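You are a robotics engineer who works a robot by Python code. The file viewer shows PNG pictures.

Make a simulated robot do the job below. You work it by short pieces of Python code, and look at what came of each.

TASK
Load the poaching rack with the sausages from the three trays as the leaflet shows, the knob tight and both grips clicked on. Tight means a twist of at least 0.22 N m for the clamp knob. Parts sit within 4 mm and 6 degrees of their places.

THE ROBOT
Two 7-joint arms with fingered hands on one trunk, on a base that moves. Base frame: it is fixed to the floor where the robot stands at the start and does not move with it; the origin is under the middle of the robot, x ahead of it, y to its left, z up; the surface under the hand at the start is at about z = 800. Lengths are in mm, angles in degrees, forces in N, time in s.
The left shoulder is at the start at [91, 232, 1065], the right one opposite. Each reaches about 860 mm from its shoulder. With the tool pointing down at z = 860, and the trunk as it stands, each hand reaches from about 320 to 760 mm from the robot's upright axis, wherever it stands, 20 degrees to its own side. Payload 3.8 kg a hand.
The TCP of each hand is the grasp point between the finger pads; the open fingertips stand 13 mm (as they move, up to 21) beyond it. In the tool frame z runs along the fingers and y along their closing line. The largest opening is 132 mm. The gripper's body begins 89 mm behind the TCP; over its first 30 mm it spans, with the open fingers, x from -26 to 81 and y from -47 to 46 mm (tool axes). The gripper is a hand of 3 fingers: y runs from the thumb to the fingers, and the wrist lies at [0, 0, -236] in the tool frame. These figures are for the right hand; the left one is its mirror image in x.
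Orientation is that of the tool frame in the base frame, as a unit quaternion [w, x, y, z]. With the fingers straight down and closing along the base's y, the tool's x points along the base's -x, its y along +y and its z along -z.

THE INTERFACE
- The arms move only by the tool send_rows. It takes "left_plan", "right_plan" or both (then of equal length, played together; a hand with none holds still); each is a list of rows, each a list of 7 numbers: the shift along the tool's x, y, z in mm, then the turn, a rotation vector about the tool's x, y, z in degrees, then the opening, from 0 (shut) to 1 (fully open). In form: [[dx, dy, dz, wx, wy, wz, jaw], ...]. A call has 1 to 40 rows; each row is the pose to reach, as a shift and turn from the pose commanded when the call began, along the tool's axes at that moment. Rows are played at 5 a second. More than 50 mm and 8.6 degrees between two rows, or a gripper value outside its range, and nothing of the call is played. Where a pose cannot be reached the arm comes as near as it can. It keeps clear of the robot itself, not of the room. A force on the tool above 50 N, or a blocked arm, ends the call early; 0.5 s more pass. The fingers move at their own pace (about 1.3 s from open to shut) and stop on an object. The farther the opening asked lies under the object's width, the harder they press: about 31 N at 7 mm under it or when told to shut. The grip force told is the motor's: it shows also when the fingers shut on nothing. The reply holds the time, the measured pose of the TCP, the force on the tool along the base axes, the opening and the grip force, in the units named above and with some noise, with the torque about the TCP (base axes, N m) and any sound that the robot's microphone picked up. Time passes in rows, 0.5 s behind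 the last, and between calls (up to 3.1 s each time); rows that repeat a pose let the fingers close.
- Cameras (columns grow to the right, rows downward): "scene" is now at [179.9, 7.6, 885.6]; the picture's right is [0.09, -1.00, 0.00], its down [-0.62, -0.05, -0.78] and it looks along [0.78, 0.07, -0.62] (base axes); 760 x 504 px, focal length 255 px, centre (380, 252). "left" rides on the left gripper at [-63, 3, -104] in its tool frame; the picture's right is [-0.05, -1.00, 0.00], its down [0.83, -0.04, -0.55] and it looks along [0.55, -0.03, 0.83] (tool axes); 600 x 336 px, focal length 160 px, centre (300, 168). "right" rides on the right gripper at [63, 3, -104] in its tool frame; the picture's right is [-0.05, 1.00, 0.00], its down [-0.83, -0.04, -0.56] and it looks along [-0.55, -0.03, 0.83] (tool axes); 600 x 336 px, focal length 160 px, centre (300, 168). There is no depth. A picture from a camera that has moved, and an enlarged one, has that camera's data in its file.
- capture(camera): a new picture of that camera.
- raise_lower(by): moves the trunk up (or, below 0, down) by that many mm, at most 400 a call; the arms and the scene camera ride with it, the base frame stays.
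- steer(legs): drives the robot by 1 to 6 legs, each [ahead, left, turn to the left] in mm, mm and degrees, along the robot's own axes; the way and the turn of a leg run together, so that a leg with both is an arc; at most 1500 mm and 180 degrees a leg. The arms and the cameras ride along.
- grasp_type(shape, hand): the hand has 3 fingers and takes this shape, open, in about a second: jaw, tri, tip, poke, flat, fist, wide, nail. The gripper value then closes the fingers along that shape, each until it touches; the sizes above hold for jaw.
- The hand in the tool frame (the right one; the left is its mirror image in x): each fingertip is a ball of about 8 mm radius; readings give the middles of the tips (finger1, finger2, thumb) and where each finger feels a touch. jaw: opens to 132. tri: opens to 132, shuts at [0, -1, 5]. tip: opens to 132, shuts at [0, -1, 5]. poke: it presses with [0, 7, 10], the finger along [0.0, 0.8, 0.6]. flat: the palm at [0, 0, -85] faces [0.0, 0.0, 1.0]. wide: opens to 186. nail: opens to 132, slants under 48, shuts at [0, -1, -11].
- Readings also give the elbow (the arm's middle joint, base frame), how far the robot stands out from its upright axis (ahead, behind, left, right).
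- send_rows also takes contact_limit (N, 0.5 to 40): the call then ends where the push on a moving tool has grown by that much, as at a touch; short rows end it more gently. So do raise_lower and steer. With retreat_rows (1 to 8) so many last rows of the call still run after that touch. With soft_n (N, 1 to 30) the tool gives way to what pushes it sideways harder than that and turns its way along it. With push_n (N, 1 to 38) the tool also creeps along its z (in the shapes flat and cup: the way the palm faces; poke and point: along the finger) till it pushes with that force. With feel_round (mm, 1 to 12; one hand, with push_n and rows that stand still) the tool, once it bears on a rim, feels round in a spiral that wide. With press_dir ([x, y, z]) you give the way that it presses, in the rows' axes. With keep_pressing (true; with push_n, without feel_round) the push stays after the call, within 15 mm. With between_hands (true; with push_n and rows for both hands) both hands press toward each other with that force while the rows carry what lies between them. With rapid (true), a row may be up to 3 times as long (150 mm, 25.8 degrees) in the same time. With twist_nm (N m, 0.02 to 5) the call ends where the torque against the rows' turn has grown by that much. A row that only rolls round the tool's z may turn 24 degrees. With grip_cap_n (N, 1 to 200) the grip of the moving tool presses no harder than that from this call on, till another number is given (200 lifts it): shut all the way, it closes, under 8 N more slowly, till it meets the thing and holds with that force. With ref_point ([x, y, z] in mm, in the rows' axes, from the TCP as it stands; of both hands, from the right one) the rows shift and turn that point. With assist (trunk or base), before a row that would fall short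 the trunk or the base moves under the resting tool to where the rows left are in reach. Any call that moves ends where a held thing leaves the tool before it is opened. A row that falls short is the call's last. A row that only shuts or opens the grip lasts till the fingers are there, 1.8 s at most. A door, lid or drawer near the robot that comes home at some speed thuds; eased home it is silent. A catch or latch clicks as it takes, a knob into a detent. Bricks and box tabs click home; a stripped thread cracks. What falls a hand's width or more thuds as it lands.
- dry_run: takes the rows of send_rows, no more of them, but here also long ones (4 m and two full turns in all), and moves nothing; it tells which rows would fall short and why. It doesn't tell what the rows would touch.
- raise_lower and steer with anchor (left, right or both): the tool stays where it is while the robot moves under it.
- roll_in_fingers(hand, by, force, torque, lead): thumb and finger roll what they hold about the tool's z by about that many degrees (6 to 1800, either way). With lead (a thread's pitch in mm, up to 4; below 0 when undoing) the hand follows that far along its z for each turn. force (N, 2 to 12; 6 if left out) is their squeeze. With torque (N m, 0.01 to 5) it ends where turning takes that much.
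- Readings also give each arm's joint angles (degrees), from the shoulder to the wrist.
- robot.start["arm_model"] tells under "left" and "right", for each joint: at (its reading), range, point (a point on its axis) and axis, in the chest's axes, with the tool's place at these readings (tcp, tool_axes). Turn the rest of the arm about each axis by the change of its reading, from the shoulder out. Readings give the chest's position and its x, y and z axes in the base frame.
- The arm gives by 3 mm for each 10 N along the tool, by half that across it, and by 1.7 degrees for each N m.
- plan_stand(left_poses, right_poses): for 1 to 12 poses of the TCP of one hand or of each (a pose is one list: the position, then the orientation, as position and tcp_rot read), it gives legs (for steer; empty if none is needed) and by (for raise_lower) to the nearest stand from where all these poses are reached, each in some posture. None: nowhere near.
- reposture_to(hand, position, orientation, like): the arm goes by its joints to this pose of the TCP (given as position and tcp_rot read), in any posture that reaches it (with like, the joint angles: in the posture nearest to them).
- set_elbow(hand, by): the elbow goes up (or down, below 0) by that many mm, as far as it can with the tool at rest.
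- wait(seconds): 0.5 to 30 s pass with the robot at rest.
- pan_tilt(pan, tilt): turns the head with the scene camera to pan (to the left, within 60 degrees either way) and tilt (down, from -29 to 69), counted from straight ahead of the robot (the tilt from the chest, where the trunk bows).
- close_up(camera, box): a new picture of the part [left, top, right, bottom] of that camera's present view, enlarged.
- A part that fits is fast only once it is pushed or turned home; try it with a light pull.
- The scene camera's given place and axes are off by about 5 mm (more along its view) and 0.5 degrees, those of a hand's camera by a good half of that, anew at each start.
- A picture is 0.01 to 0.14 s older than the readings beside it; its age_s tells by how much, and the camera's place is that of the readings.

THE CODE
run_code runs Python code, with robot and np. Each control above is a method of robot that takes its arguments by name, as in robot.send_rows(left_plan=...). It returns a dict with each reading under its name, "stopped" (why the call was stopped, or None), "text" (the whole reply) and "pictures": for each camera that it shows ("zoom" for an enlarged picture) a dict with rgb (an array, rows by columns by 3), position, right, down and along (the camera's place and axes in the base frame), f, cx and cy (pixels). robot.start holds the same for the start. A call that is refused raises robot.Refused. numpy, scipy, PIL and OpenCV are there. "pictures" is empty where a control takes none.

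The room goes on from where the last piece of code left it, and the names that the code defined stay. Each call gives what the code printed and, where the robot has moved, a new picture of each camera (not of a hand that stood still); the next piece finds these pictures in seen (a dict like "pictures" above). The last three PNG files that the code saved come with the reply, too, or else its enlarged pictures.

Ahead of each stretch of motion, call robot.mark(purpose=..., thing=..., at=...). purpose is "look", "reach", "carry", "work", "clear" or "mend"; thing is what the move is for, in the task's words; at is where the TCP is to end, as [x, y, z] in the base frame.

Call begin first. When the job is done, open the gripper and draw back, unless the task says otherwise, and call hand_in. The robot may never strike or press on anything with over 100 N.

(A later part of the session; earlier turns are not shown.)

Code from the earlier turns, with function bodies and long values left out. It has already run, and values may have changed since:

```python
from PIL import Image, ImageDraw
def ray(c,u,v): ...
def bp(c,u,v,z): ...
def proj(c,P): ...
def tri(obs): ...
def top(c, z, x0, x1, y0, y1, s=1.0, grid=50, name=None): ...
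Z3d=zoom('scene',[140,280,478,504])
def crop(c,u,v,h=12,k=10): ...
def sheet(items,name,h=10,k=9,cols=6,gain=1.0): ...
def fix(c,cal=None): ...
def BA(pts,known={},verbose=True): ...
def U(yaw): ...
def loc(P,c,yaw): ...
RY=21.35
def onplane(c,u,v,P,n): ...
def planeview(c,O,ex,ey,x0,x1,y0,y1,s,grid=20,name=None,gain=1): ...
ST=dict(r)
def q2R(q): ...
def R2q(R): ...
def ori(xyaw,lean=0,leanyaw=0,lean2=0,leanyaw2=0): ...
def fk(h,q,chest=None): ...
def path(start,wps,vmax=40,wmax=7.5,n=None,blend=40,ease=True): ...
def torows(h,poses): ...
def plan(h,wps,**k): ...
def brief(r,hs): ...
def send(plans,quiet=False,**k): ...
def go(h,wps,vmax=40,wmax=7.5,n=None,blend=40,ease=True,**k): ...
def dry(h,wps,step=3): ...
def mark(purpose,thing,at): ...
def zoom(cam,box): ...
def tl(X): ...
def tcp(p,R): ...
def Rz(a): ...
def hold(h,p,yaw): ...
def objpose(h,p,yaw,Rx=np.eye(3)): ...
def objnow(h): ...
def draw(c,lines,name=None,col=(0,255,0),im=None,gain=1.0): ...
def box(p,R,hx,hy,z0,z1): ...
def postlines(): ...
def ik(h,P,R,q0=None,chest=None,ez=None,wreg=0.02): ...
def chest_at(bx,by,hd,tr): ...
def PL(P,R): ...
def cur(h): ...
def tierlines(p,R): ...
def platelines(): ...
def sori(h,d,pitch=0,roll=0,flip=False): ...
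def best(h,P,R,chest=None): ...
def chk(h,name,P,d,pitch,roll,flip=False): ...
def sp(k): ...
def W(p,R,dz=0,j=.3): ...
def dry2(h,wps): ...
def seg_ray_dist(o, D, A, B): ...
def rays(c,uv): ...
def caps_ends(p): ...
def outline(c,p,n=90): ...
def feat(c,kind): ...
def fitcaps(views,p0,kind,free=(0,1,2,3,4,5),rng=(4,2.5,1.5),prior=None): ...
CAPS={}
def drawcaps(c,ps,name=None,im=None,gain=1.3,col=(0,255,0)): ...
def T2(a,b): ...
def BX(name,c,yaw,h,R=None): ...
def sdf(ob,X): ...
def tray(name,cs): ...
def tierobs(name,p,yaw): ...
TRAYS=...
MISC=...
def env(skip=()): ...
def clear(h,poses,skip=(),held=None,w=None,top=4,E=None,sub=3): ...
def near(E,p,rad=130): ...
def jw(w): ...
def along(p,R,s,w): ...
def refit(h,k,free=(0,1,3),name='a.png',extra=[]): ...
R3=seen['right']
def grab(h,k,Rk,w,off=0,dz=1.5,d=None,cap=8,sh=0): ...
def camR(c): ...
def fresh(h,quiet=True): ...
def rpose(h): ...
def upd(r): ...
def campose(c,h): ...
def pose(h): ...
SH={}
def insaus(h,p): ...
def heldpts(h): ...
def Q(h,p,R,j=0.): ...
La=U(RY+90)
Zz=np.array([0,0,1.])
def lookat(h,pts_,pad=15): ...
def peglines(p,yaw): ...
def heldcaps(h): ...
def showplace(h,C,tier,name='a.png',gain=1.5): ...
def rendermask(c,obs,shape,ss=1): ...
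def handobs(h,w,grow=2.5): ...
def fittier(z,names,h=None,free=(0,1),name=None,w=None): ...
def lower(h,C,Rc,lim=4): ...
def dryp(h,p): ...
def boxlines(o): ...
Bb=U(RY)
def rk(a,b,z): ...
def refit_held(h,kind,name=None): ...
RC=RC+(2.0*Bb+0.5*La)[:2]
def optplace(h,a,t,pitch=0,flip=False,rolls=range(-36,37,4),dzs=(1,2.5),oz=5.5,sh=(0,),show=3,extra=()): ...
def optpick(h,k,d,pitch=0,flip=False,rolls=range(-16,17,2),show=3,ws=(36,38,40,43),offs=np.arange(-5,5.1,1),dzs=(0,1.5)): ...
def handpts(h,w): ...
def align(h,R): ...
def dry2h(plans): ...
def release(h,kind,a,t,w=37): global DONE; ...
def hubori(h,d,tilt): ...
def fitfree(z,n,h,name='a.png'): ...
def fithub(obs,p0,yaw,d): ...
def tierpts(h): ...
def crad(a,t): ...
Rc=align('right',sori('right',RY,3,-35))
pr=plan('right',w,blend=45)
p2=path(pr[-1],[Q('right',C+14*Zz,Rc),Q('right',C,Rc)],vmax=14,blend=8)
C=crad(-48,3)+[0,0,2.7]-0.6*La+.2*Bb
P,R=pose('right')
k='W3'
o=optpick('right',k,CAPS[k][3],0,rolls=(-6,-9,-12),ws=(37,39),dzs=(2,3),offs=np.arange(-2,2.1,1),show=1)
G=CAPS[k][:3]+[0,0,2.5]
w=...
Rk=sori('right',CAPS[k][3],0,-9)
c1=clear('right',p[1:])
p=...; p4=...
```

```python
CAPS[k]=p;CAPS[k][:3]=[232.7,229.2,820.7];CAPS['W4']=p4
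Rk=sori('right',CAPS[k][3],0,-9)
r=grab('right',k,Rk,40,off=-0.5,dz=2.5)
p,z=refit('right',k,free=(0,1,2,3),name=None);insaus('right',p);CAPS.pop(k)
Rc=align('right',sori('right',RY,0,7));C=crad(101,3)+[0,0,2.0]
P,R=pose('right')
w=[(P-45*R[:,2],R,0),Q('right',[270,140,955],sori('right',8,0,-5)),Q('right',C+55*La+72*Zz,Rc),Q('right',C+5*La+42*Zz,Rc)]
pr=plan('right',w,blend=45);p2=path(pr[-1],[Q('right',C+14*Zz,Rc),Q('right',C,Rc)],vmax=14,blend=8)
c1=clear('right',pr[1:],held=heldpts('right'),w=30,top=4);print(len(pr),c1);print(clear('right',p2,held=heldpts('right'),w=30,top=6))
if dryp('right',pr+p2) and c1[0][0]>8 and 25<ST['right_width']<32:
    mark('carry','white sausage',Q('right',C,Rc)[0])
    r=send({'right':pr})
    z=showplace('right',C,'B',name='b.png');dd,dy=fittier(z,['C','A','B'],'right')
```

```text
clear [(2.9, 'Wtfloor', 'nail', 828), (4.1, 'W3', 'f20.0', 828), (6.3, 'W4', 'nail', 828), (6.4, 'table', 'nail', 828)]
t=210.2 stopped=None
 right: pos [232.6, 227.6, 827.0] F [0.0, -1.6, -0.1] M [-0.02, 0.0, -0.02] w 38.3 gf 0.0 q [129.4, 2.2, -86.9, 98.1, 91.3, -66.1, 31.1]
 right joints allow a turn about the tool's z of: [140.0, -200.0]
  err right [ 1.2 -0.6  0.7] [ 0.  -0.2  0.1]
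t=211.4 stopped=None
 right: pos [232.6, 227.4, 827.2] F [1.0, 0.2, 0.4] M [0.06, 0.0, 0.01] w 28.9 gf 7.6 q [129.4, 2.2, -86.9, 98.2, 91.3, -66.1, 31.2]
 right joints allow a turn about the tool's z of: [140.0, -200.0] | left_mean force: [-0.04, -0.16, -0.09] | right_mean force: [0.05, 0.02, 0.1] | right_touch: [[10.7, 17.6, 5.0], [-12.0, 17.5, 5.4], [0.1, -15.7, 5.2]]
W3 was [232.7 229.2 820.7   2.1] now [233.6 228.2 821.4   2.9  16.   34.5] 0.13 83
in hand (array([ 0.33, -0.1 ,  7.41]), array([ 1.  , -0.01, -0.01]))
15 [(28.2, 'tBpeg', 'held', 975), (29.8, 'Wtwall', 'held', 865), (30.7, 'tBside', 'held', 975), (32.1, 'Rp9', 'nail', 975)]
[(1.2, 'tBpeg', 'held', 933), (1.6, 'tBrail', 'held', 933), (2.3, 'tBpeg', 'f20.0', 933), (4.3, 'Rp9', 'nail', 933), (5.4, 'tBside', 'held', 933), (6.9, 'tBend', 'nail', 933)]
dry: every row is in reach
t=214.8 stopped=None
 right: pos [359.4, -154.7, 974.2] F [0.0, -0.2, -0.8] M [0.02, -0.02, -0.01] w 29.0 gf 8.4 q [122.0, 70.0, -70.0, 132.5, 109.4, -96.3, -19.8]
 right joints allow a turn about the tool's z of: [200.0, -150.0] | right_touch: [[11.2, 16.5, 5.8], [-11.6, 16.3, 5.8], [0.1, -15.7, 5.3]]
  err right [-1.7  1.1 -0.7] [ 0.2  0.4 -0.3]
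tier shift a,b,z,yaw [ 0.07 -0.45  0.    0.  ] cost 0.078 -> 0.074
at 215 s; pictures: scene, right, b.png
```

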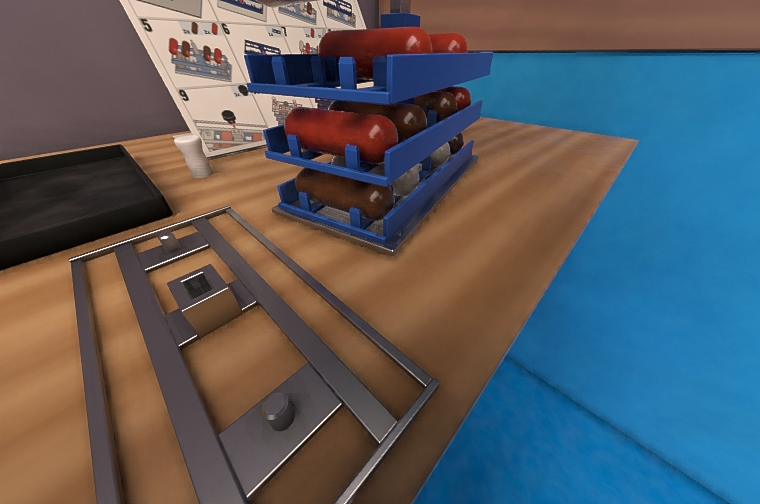

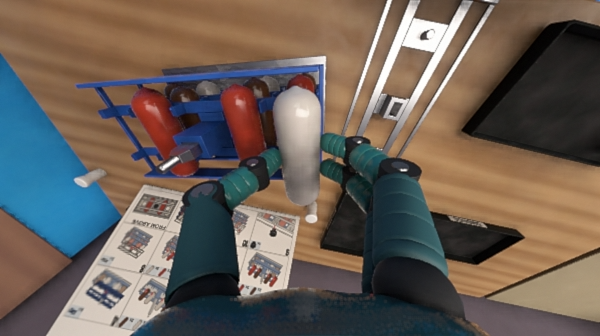

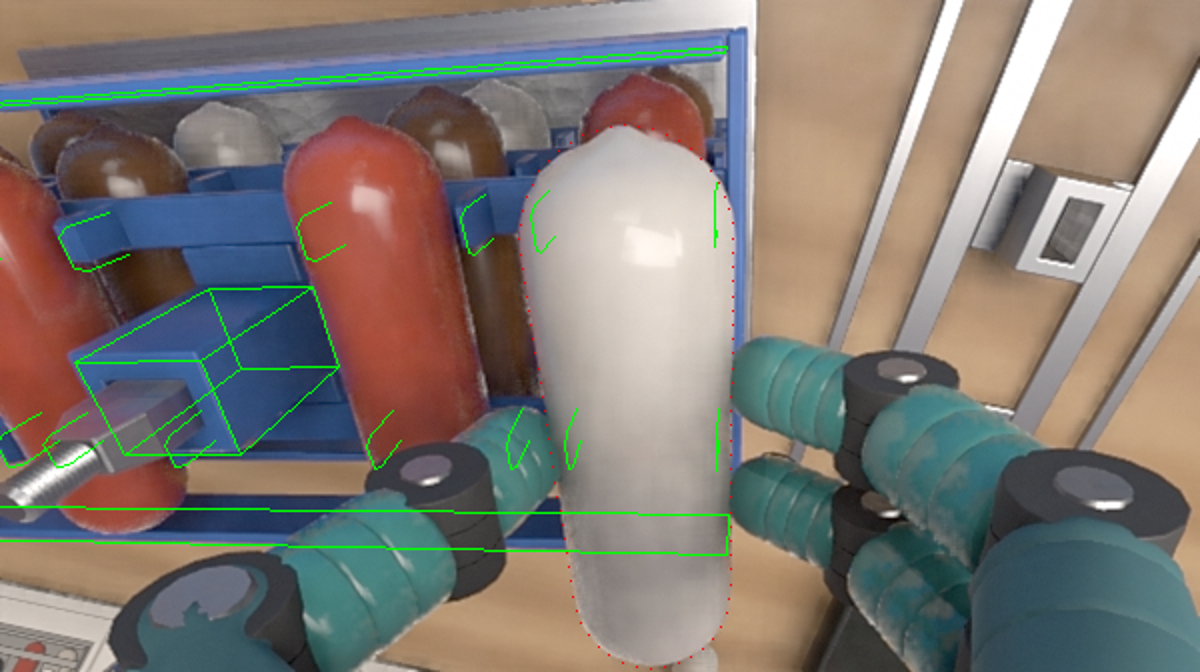

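```python
C=crad(101,3)+[0,0,2.0]+dd
r=lower('right',C,Rc)
s=loc(heldcaps('right')[:3],RC,RY)
P,R=pose('right');k='W4'
for o in TRAYS[:5]: o[2][:]+=[.5,-1.5,0]
o=optpick('right',k,CAPS[k][3],0,rolls=(-12,-14,-16),ws=(37,39),dzs=(3,4),offs=np.arange(-3,1.1,1),show=2)
Rk=sori('right',CAPS[k][3],0,-14);G=CAPS[k][:3]+[0,0,3.5]
w=[(P-40*R[:,2],R,jw(38)),(rk(170,0,985),R,jw(39)),(np.array([250,220,945.]),Rk,jw(40)),along(G,Rk,45,40)]
p=path((P,R,jw(37)),w,blend=45);c1=clear('right',p[1:]);print(len(p),c1)
if abs(s[2]-926)<3 and abs(s[1]-101)<2.5 and dryp('right',p+[along(G,Rk,0,39)]):
    w[0]=release('right','W',101,3)
    mark('reach','white sausage',tcp(G,Rk))
    r=go('right',w,blend=45)
    p,z=refit('right',k);pz=fitcaps([z],p,'W',free=(0,1,2,3));print(pz)
    draw(z,sum([boxlines(o) for o in TRAYS[1:5]],[]),gain=2.2,im=drawcaps(z,[p],gain=2.2)).resize((1200,672)).save('a.png')
```

```text
t=217.0 stopped=None
 right: pos [361.6, -160.4, 934.6] F [0.4, 0.0, -0.9] M [-0.01, -0.02, -0.01] w 29.0 gf 8.3 q [117.7, 69.9, -73.8, 134.9, 102.3, -92.9, -19.8]
 right joints allow a turn about the tool's z of: [190.0, -150.0] | right_touch: [[11.8, 16.7, 6.2], [-12.3, 17.2, 5.4], [0.1, -15.1, 4.7]]
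  err right [ 1.3  0.4 -0.9] [-0.2 -0.1  0.3]
sausage at [  1.  100.9 925.2]
right W4 pitch 0 flip False [(0.89, -14.0, 37.0, -2.0, 4.0, 'Wtwall'), (0.68, -14.0, 39.0, -3.0, 4.0, 'Wtfloor')]
16 [(25.3, 'Rp9', 'nail', 967), (29.7, 'tBpeg', 'f20.0', 967), (31.5, 'W4', 'th0.0', 872), (41.9, 'tBend', 'nail', 967)]
dry: every row is in reach
released: w 35.4 F [0.5, 0.2, -0.6] [] None
t=221.7 stopped=None
 right: pos [224.3, 273.9, 873.6] F [0.0, 0.4, 0.4] M [0.01, -0.04, 0.0] w 38.1 gf 0.1 q [131.3, -0.6, -80.6, 92.0, 92.8, -66.9, 26.8]
 right joints allow a turn about the tool's z of: [170.0, -190.0]
  err right [-0.2 -1.1  2.9] [ 0.1  0.  -0.2]
W4 was [223.8 288.6 820.7   4.4] now [222.7 290.8 820.7   4.6  16.   34.5] 0.25 90
(array([222.17, 290.45, 822.1 ,   4.68,  16.  ,  34.5 ,   0.  ]), 0.14557185583331567, 90)
at 222 s; pictures: scene, right, a.png
```

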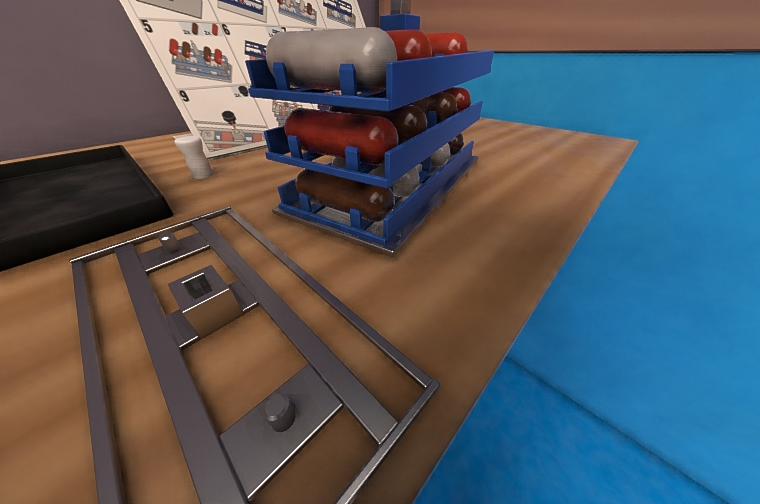

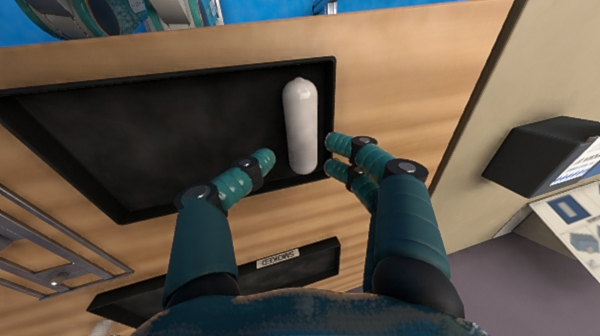

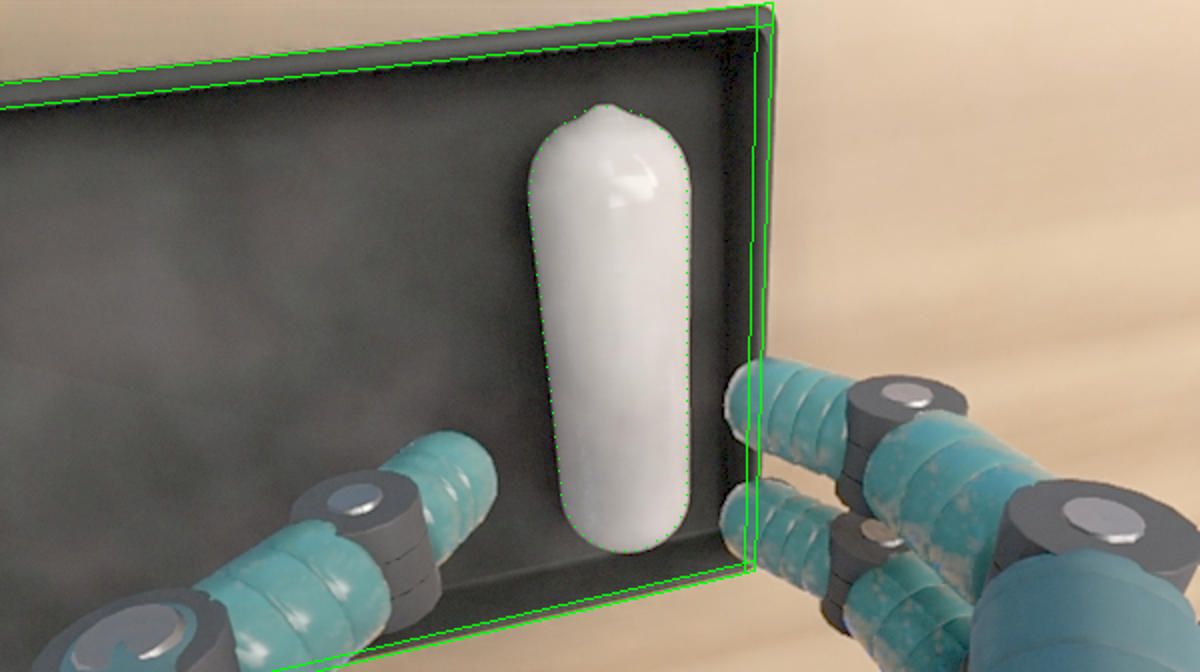

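```python
CAPS[k]=p;CAPS[k][:3]=[222.3,290.5,821.6]
for o in TRAYS[:5]: o[2][:]+=[0,1.5,0]
Rk=sori('right',CAPS[k][3],0,-14)
r=grab('right',k,Rk,40,off=-2,dz=3.7)
p,z=refit('right',k,free=(0,1,2,3),name=None);insaus('right',p);CAPS.pop(k)
Rc=align('right',sori('right',RY,0,-15));C=crad(-101,3)+[0,0,4.5]
P,R=pose('right')
w=[(P-45*R[:,2],R,0),Q('right',[290,130,975],sori('right',10,0,-15)),Q('right',rk(90,10,1035),sori('right',RY,0,-24)),Q('right',rk(-75,5,1035),sori('right',RY,0,-20)),Q('right',C-8*La+42*Zz,Rc)]
pr=plan('right',w,blend=45);p2=path(pr[-1],[Q('right',C+14*Zz,Rc),Q('right',C,Rc)],vmax=14,blend=8)
c1=clear('right',pr[1:],held=heldpts('right'),w=30,top=4);print(len(pr),c1);print(clear('right',p2,held=heldpts('right'),w=30,top=6))
if dryp('right',pr+p2) and c1[0][0]>8 and 25<ST['right_width']<32 and SH['right'][0][2]<11:
    mark('carry','white sausage',Q('right',C,Rc)[0])
    r=send({'right':pr})
    z=showplace('right',C,'B',name='b.png');dd,dy=fittier(z,['C','A','B'],'right')
```

```text
clear [(1.8, 'Wtwall', 'nail', 830), (2.3, 'Wtfloor', 'nail', 830), (3.3, 'W4', 'f20.0', 830), (5.8, 'table', 'nail', 830)]
t=223.2 stopped=None
 right: pos [223.1, 287.3, 827.9] F [0.2, 0.2, -0.1] M [0.01, -0.06, -0.01] w 38.1 gf 0.0 q [127.4, -4.9, -84.7, 87.8, 88.9, -63.9, 25.7]
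 right joints allow a turn about the tool's z of: [140.0, -190.0]
  err right [-0.1  0.2 -0.7] [ 0.2 -0.1  0.1]
t=224.2 stopped=None
 right: pos [223.5, 287.1, 828.0] F [-0.5, -0.1, 0.3] M [-0.01, -0.01, 0.01] w 28.5 gf 8.2 q [127.5, -4.8, -84.7, 87.9, 88.9, -63.9, 25.8]
 right joints allow a turn about the tool's z of: [140.0, -190.0] | left_mean force: [0.09, 0.11, 0.07] | right_mean force: [0.17, 0.12, 0.05] | right_touch: [[10.5, 16.0, 7.5], [-11.1, 17.5, 6.1], [0.4, -16.5, 5.8]]
W4 was [222.3 290.5 821.6   4.6] now [222.4 289.  821.8   4.8  16.   34.5] 0.13 82
in hand (array([ 0.43, -0.38,  7.63]), array([ 1., -0., -0.]))
22 [(26.7, 'stud', 'nail', 1042), (28.5, 'stud', 'held', 1042), (29.5, 'Wtwall', 'held', 866), (29.9, 'tBpeg', 'held', 978)]
[(1.5, 'tBpeg', 'held', 936), (4.1, 'tBrail', 'held', 936), (5.3, 'tBend', 'nail', 936), (5.5, 'tBside', 'held', 936), (5.9, 'Rp10', 'nail', 936), (7.5, 'tBpeg', 'f20.0', 936)]
dry: every row is in reach
t=229.1 stopped=None
 right: pos [441.3, -355.7, 978.3] F [-0.3, -0.5, -1.6] M [0.0, -0.04, 0.01] w 27.5 gf 8.2 q [90.0, 98.5, -52.1, 102.1, 118.4, -95.2, -80.5]
 right joints allow a turn about the tool's z of: [250.0, -90.0] | right_touch: [[11.1, 15.8, 7.6], [-12.2, 16.0, 7.3], [0.2, -16.2, 6.9]]
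  err right [ 1.3 -0.4  0.5] [-0.1  0.2  0.2]
tier shift a,b,z,yaw [-1.87 -0.41  0.    0.  ] cost 0.093 -> 0.075
at 229 s; pictures: scene, right, b.png
```

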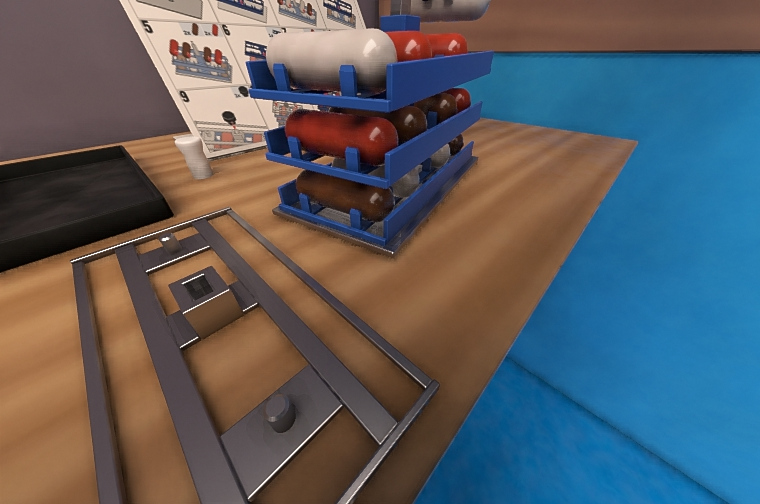

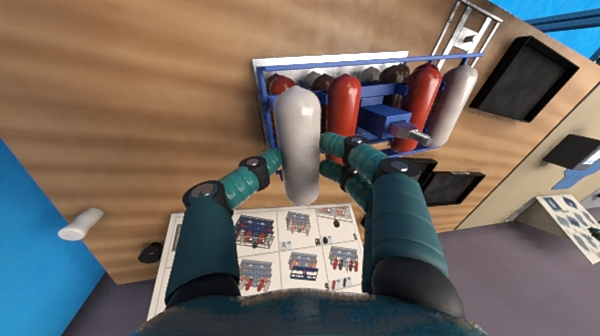

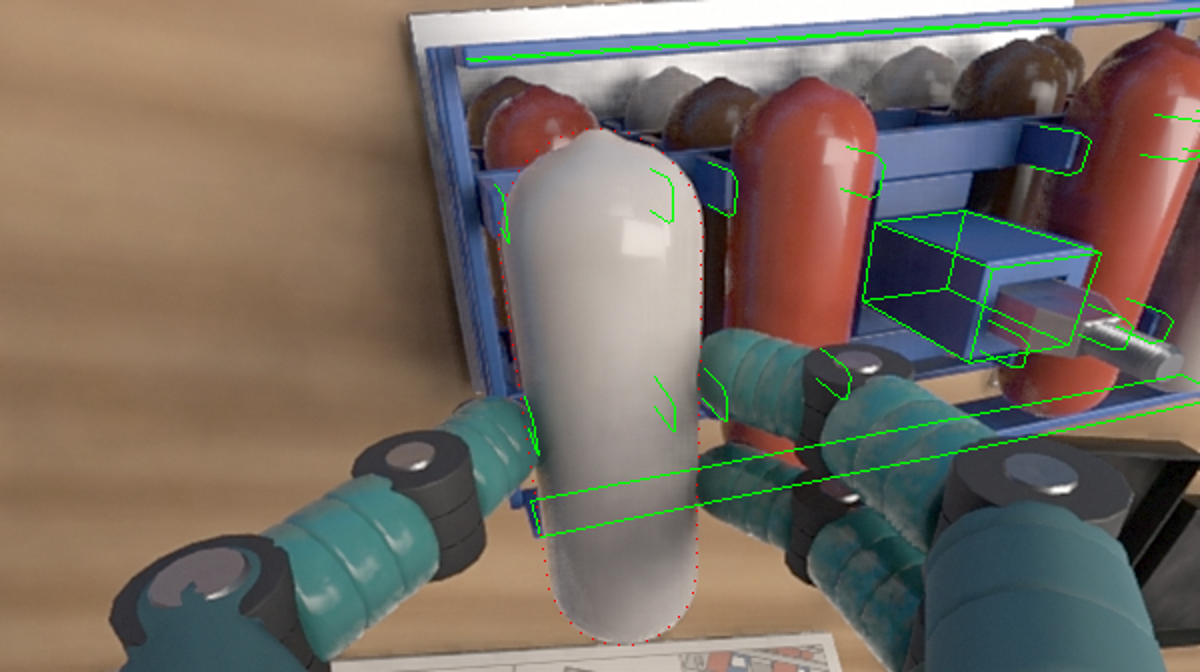

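```python
C=crad(-101,3)+[0,0,3.8]-1.0*La-.3*Bb
r=lower('right',C,Rc)
Zf=zoom('scene',[130,225,290,355]);Zf2=zoom('scene',[60,195,450,504])
Zf3=lookat('left',[[190,20,801],[450,40,801],[450,-100,801],[200,-120,801]],5)
```

```text
t=231.2 stopped=None
 right: pos [436.3, -350.1, 935.8] F [-0.3, -0.3, -0.9] M [-0.03, -0.01, 0.0] w 27.3 gf 8.0 q [91.3, 100.4, -60.2, 106.8, 117.4, -86.7, -80.7]
 right joints allow a turn about the tool's z of: [250.0, -90.0] | right_touch: [[10.8, 15.9, 7.4], [-12.1, 16.4, 7.1], [-0.9, -15.9, 5.8]]
  err right [0.6 0.4 1.3] [-0.1 -0.3 -0.3]
sausage at [   0.4 -101.9  929.1]
at 231 s; pictures: scene, right, 565_zoom.png, 566_zoom.png, 568_zoom.png
```

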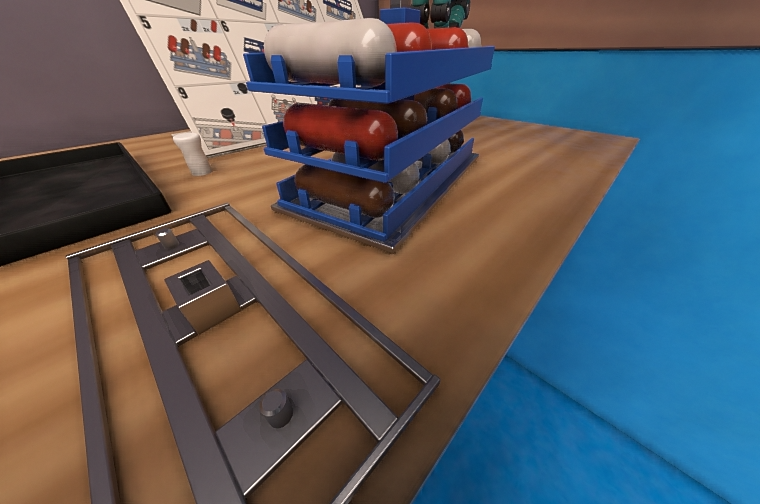

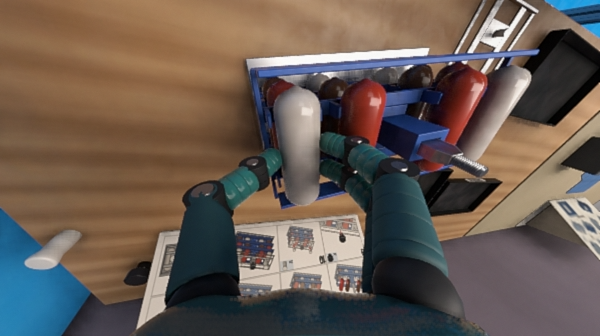

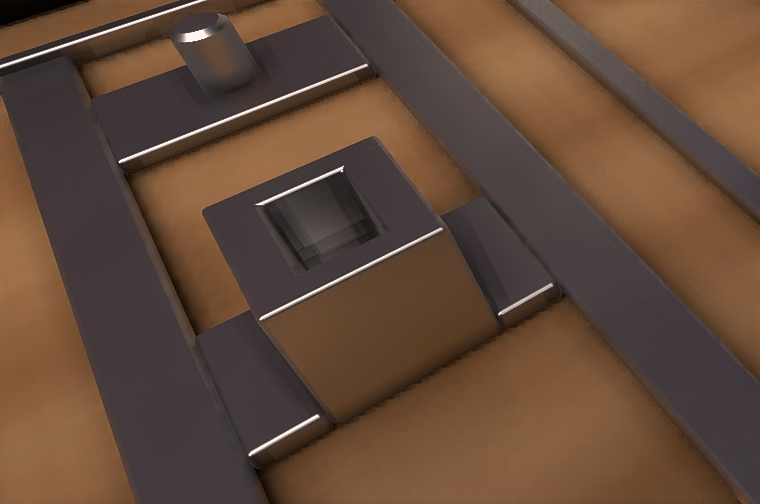

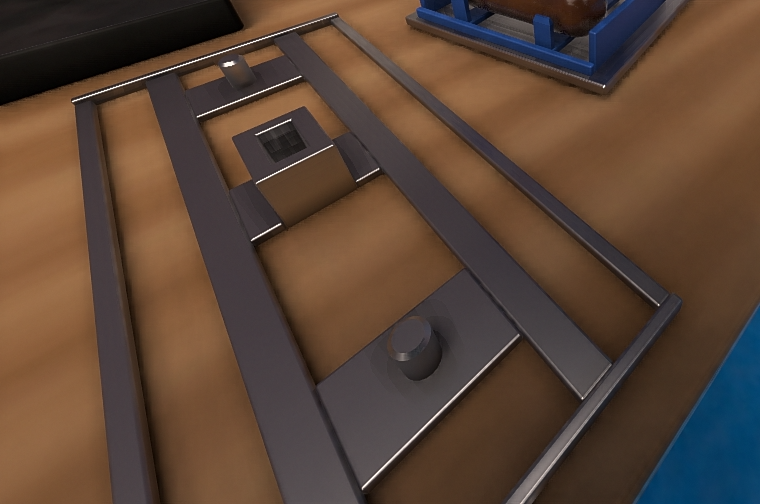

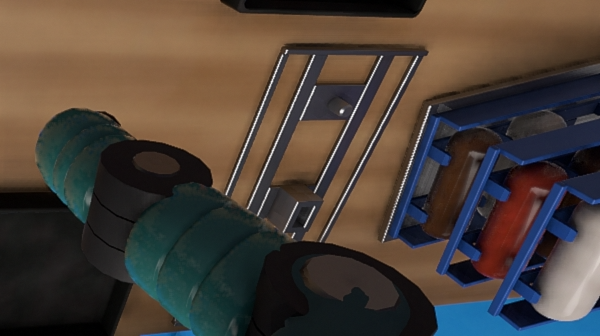

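```python
hubF=[]
for a,b in [((201,209),(226,243)),((375,135),(287,199)),((444,229),(324,255)),((259,321),(262,306))]:
    P_,e=tri([(fix(Zf),*a),(fix(Z3d),*b)]);hubF.append(P_);print(P_.round(1),e)
hubF=np.array(hubF);print('hub',hubF.mean(0))
print('foot',bp(fix(Zf),338,425,801),bp(fix(Zf),500,330,801))
pin1,e=tri([(fix(Zf),199,22),(fix(Z3d),191,117)]);print(pin1,e)
pin2,e=tri([(fix(Zf2),409,334),(fix(Z3d),419,475)]);print(pin2,e)
print('yaw',np.degrees(np.arctan2(*(pin1-pin2)[[1,0]])),np.linalg.norm(pin1-pin2),(pin1+pin2)/2)
print('pin dia',np.linalg.norm(bp(fix(Zf2),386,345,pin2[2]-1)-bp(fix(Zf2),433,326,pin2[2]-1)))
for a,b in [((72,100),(31,161)),((338,14),(281,24)),((681,297),(646,421))]: print(tri([(fix(Zf2),*a),(fix(Z3d),*b)]))
print('web top',tri([(fix(Zf),251,456),(fix(Z3d),252,350)]),tri([(fix(Zf2),363,489),(fix(Z3d),163,185)]) if 0 else '')
```

```text
[330.5 -26.1 823.3] [0.34, 0.34]
[333.2 -49.4 823.5] [0.24, 0.24]
[304.7 -53.  822.8] [0.17, 0.17]
[301.7 -30.  822.7] [0.3, 0.3]
hub [317.52 -39.63 823.07]
foot [300.09 -30.15 801.  ] [303.78 -53.15 801.  ]
[401.38 -28.21 818.26] [0.04, 0.04]
[232.79 -51.67 816.52] [0.07, 0.07]
yaw 7.9226132347703775 170.22961130841 [317.09 -39.94 817.39]
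pin dia 10.88651468664999
(array([433.95,  35.76, 804.74]), [0.29, 0.29])
(array([448.79, -80.62, 804.89]), [0.32, 0.32])
(array([ 201.61, -115.23,  805.01]), [0.48, 0.48])
web top (array([300.93, -20.31, 802.03]), [0.26, 0.26])
at 231 s; pictures: none, as the robot has not moved
```

```python
Zh=zoom('left',[250,150,470,300])
sc=fix(dict(robot.capture(camera='scene')['pictures']['scene'],id='scene'));print(sc['position'],ST['chest position'])
def circ(c,r,n=(0,0,1)):
    n=np.array(n,float);n/=np.linalg.norm(n);a=np.cross(n,[0.3,.2,.9]);a/=np.linalg.norm(a);b=np.cross(n,a)
    return [np.array(c)+r*(np.cos(t)*a+np.sin(t)*b) for t in np.linspace(0,2*np.pi,40)]
hc_=np.array([90,0,975.]);n_=hc_-fix(Zh)['position']
im=draw(Zh,[circ(hc_,125,n_),[sc['position']]]+[circ([0,0,z_],100) for z_ in (800,)],gain=1.8);im.resize((1200,672),Image.BICUBIC).save('a.png')
Image.fromarray(np.clip(255*(R3['rgb']/255.)**(1/1.5),0,255).astype(np.uint8)).resize((1200,672),Image.BICUBIC).save('b.png')
```

```text
[172.7  -58.8  923.92] [37.7, -0.1, 1089.6]
at 231 s; pictures: a.png, b.png
```

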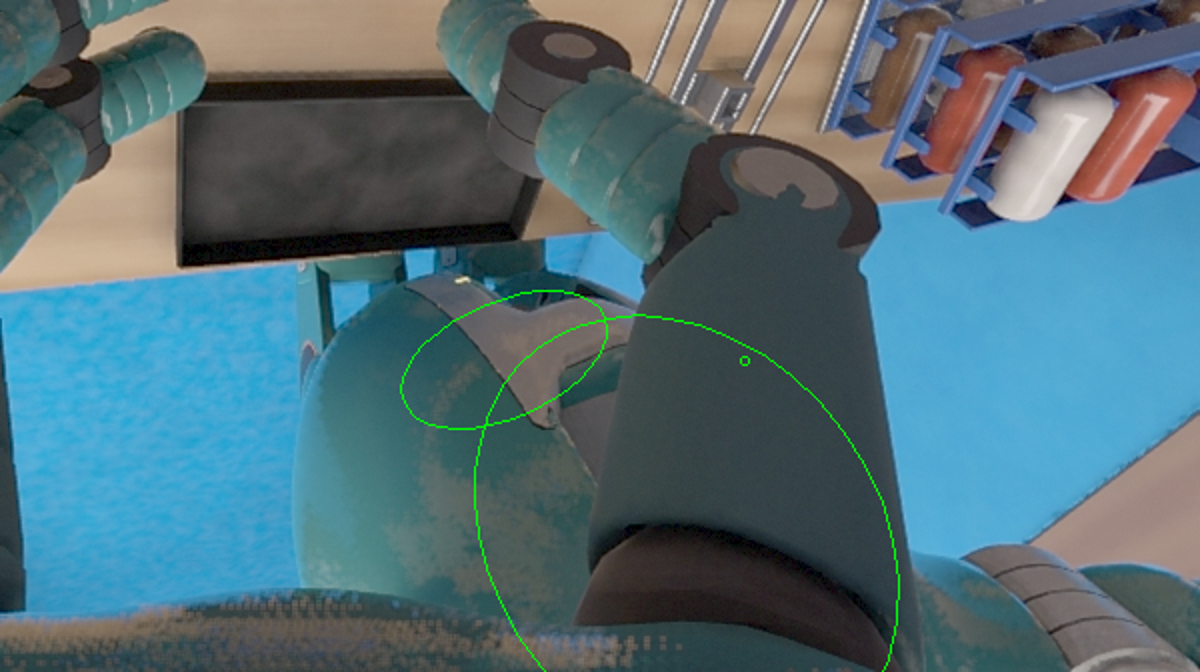

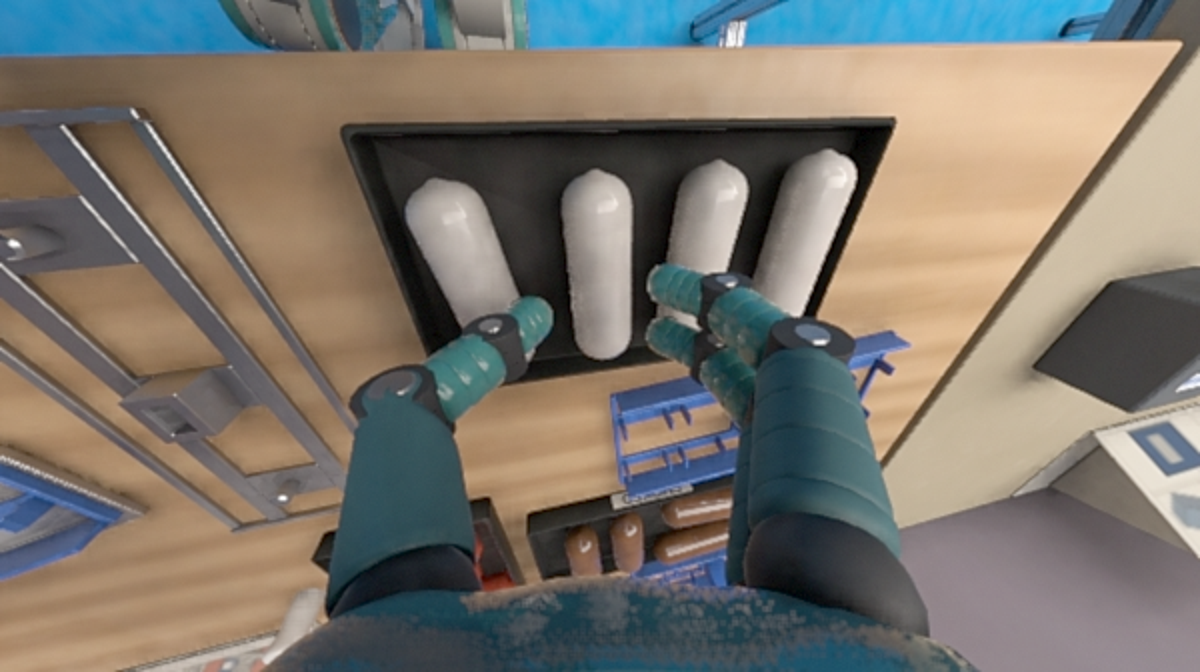

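```python
MISC['body']=('cap','body',np.array([30,0,950.]),np.array([35,0,1000.]),165)
def frameobs(p,yaw):
    p=np.array(p,float);R=Rz(yaw);o=[BX('Fhub',p+[0,0,11],yaw,[14.7,11.6,11]),BX('Fweb',p+[0,0,1.8],yaw,[14.7,22,1.8])]
    for s in(-1,1):
        o+=[BX('Frail',p+R@[0,s*27.5,1.8],yaw,[122,6,1.8]),BX('Fside',p+R@[0,s*56,2],yaw,[122,2.5,2]),BX('Fend',p+R@[s*123.5,0,2],yaw,[2,59,2]),BX('Fpad',p+R@[s*85,0,1.8],yaw,[14,22,1.8]),BX('Fpin',p+R@[s*85,0,10],yaw,[5,5,7])]
    return o
def setframe(p,yaw):
    for k_ in [k_ for k_ in MISC if k_.startswith('frame')]: MISC.pop(k_)
    if p is not None:
        for i,o in enumerate(frameobs(p,yaw)): MISC[f'frame{i}']=o
pF=np.array([317.6,-39.7,801]);yF=7.9;setframe(pF,yF)
hF=pF+[0,0,17.2]
RF=sori('left',yF+180,4,0);RF2=sori('left',RY-90,4,0)
wl=[(np.array([345,40,965.]),RF,jw(40)),along(hF,RF,100,40),along(hF,RF,45,40)]
pl=plan('left',wl,blend=50);print(len(pl),clear('left',pl),clear('left',[along(hF,RF,0,36)],top=5))
P,R=pose('right');PARK=(rk(-240,20,1020),sori('right',RY,8,-18),jw(42))
pr=path((P,R,jw(37)),[(P-40*R[:,2],R,jw(38)),PARK],vmax=30,blend=25)
rest=path(pl[-1],[along(hF,RF,0,36),(tcp(hF+[15,5,45],RF),RF,.2),(tcp([410,45,1000],RF),sori('left',yF+180+45,4,0),.2),(tcp([*RC,1035],RF2),RF2,.2),(tcp([*RC,969],RF2),RF2,.2)],vmax=45)
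dry2h({'left':pl+rest,'right':pr});print(best('left',tcp([*RC,1035],RF2),RF2))
```

```text
14 [(34.4, 'Fhub', 'f20.0', 868), (42.6, 'tBend', 'th2.0', 868), (47.4, 'Frail', 'nail', 868), (48.5, 'Fweb', 'nail', 868)] [(2.5, 'Frail', 'nail', 823), (5.2, 'Fweb', 'f20.0', 823), (6.1, 'table', 'nail', 823), (6.3, 'Fhub', 'th0.0', 823), (19.0, 'Fside', 'nail', 823)]
dry: every row is in reach
(0.0, array([147.,   2., -79.,  50., -64.,  92., 102.]))
at 231 s; pictures: scene
```

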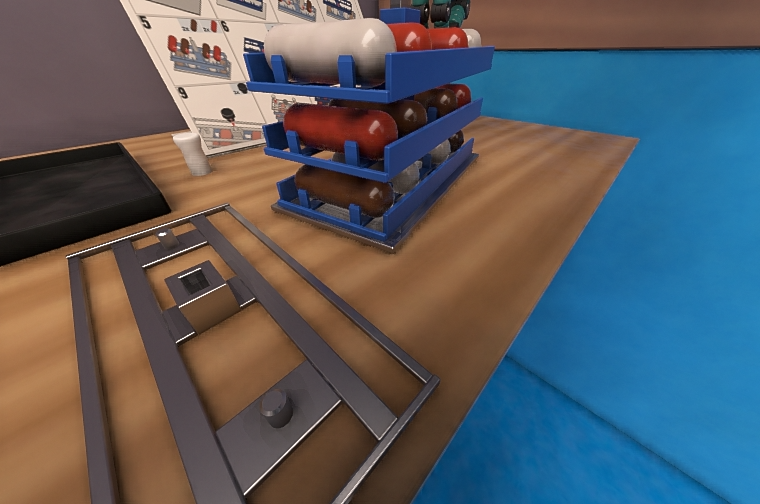

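```python
w0=release('right','W',-101,3)
pr=plan('right',[w0,PARK],vmax=30,blend=25)
mark('reach','top frame',tcp(hF,RF))
r=send({'left':pl,'right':pr})
zF=lookat('left',[pF+a*U(yF)+b*U(yF+90)+[0,0,z_] for a in(-40,40) for b in(-35,35) for z_ in(0,22)],5)
draw(zF,box(pF,Rz(yF),14.7,11.6,0,22)+[[pF+Rz(yF)@[a,s*33.5,3.6] for a in(-60,60)] for s in(-1,1)],gain=1.5).resize((1200,672),Image.BICUBIC).save('a.png')
Zr=lookat('right',[np.r_[RC,z_]+a*La+b*Bb for z_ in(810,990) for a in(-125,125) for b in (-60,60)],3)
Image.fromarray(Zr['rgb']).resize((1200,672),Image.BICUBIC).save('b.png')
```

```text
released: w 35.3 F [0.2, -0.6, 0.1] [] None
t=235.4 stopped=None
 left: pos [319.9, -40.2, 868.5] F [-0.4, 0.3, 0.0] M [0.0, -0.01, 0.01] w 39.1 gf 0.2 q [131.4, 35.0, -93.0, 117.8, -74.8, 67.9, 23.5]
 right: pos [504.0, -470.1, 1020.4] F [0.1, 0.2, 0.1] M [-0.04, -0.01, 0.01] w 40.7 gf 0.1 q [96.2, 95.0, -55.2, 69.9, 116.4, -103.1, -104.0]
 left joints allow a turn about the tool's z of: [200.0, -190.0] | right joints allow a turn about the tool's z of: [280.0, -70.0]
  err left [-2.  -0.6  1.9] [ 0.1  0.  -0.2]
  err right [-1.2  1.5  0.8] [-0.   0.2 -0. ]
at 235 s; pictures: scene, right, left, a.png, b.png
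```

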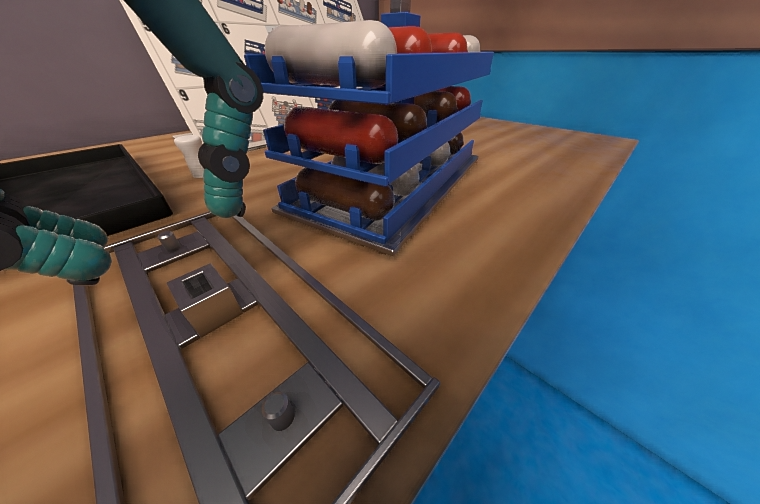

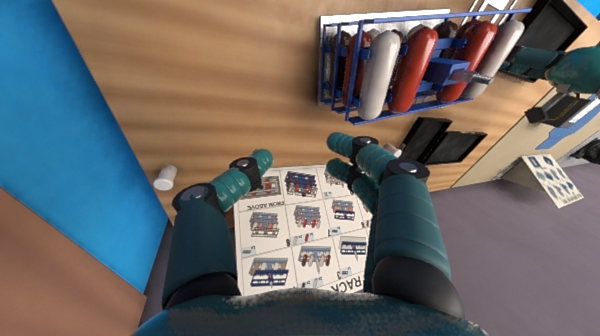

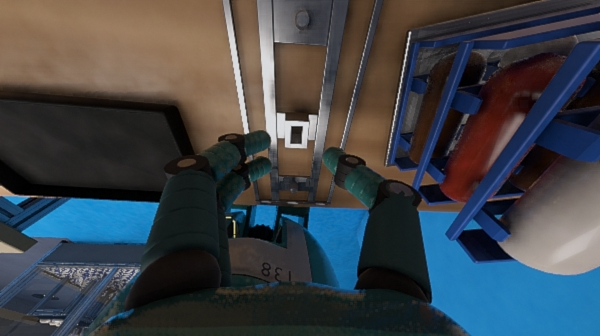

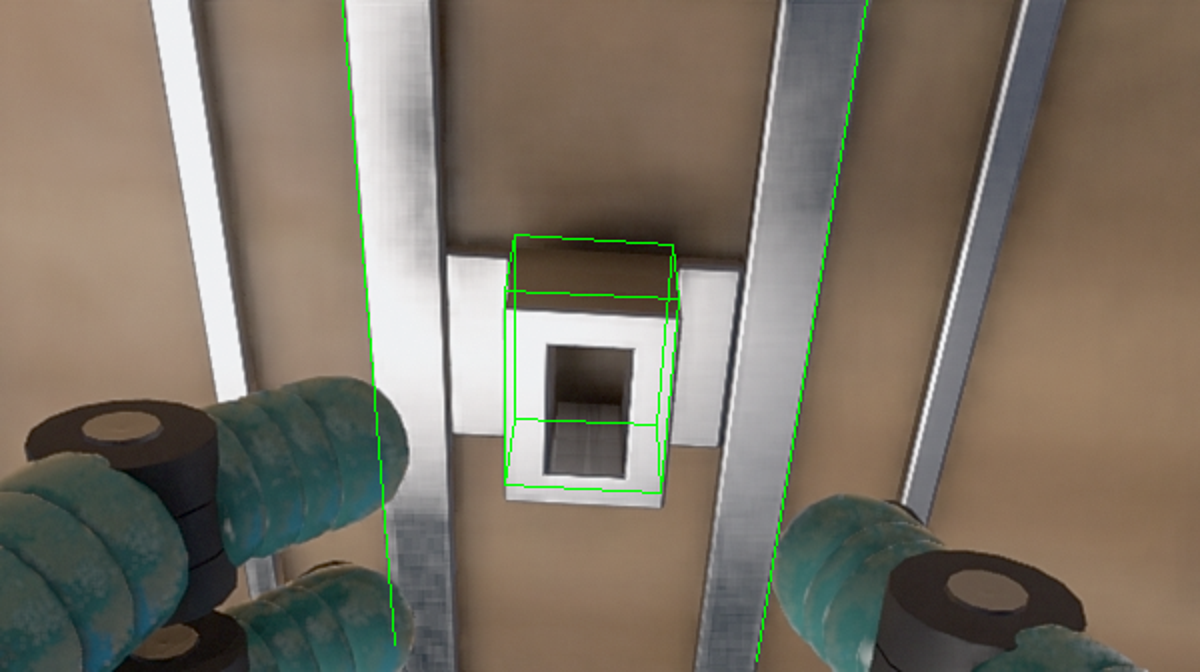

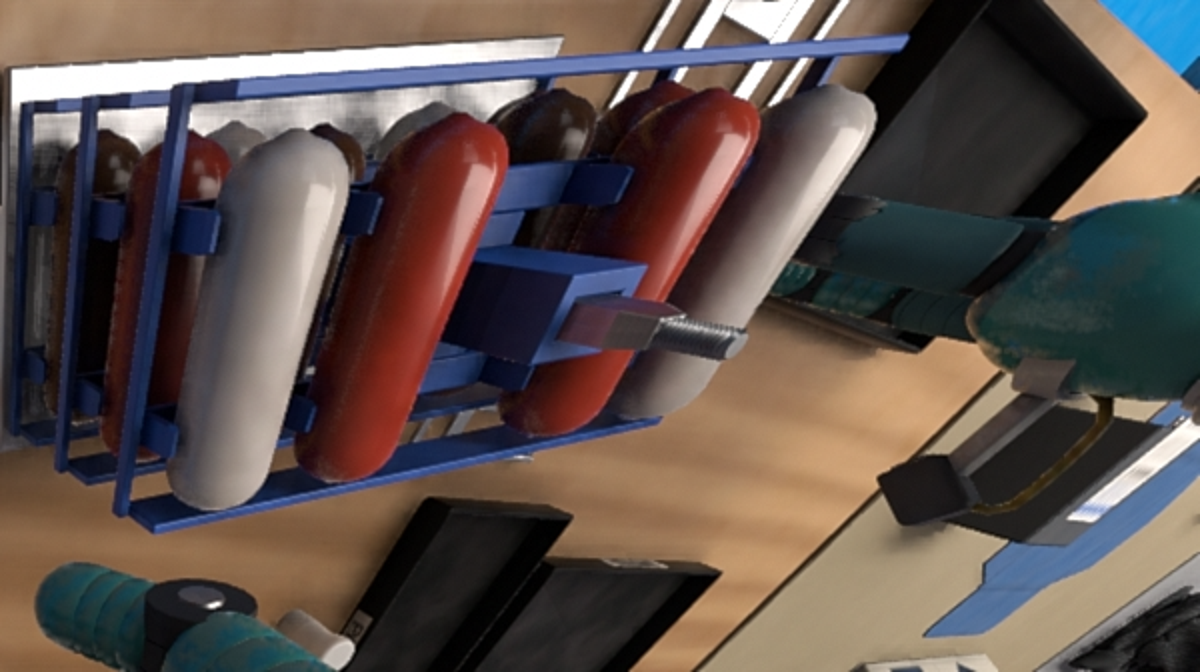

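```python
P,R=pose('left');Zs=zoom('scene',[30,130,290,330])
tips=[P+R@np.array(t) for t in ST['left_fingertips']];sc=fix(Zs)
im=draw(Zs,[circ(t,8.2,t-sc['position']) for t in tips]+box(pF,Rz(yF),14.7,11.6,0,22),gain=1.4);im.save('b.png')
hF=pF+[0,0,17.0]-1.3*U(yF)
r=go('left',[along(hF,RF,20,37),along(hF,RF,0,35)],vmax=13,blend=6)
P,R=pose('left');r=send({'left':[(P,R,0.)]},grip_cap_n=25,quiet=True);brief(r,['left']);print(r['left_fingertips'])
Zg=zoom('left',[250,115,350,205])
draw(Zg,box(pF,Rz(yF),14.7,11.6,0,22),gain=1.3).resize((1200,672),Image.BICUBIC).save('a.png')
```

```text
t=237.1 stopped=None
 left: pos [318.5, -40.6, 822.4] F [0.7, -1.2, 0.0] M [0.0, -0.04, -0.01] w 34.9 gf 0.0 q [127.4, 32.2, -97.4, 117.5, -81.4, 64.1, 25.8]
 left joints allow a turn about the tool's z of: [200.0, -200.0]
  err left [ 1.8  1.2 -0.4] [ 0.1  0.  -0.2]
t=238.4 stopped=None
 left: pos [318.7, -40.5, 821.9] F [0.0, 0.4, -0.2] M [0.07, -0.05, 0.02] w 19.1 gf 24.4 q [127.4, 32.1, -97.4, 117.5, -81.4, 64.0, 25.8]
 left joints allow a turn about the tool's z of: [200.0, -200.0] | left_mean force: [0.07, 0.4, 0.14] | left_touch: [[-12.2, 11.4, 4.6], [12.1, 10.9, 4.9], [-0.6, -12.1, 3.8]] | right_mean force: [0.05, 0.01, -0.21]
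[[-12.4, 16.8, 4.9], [12.2, 16.7, 5.4], [-0.7, -18.2, 3.2]]
at 238 s; pictures: scene, left, b.png, a.png
```

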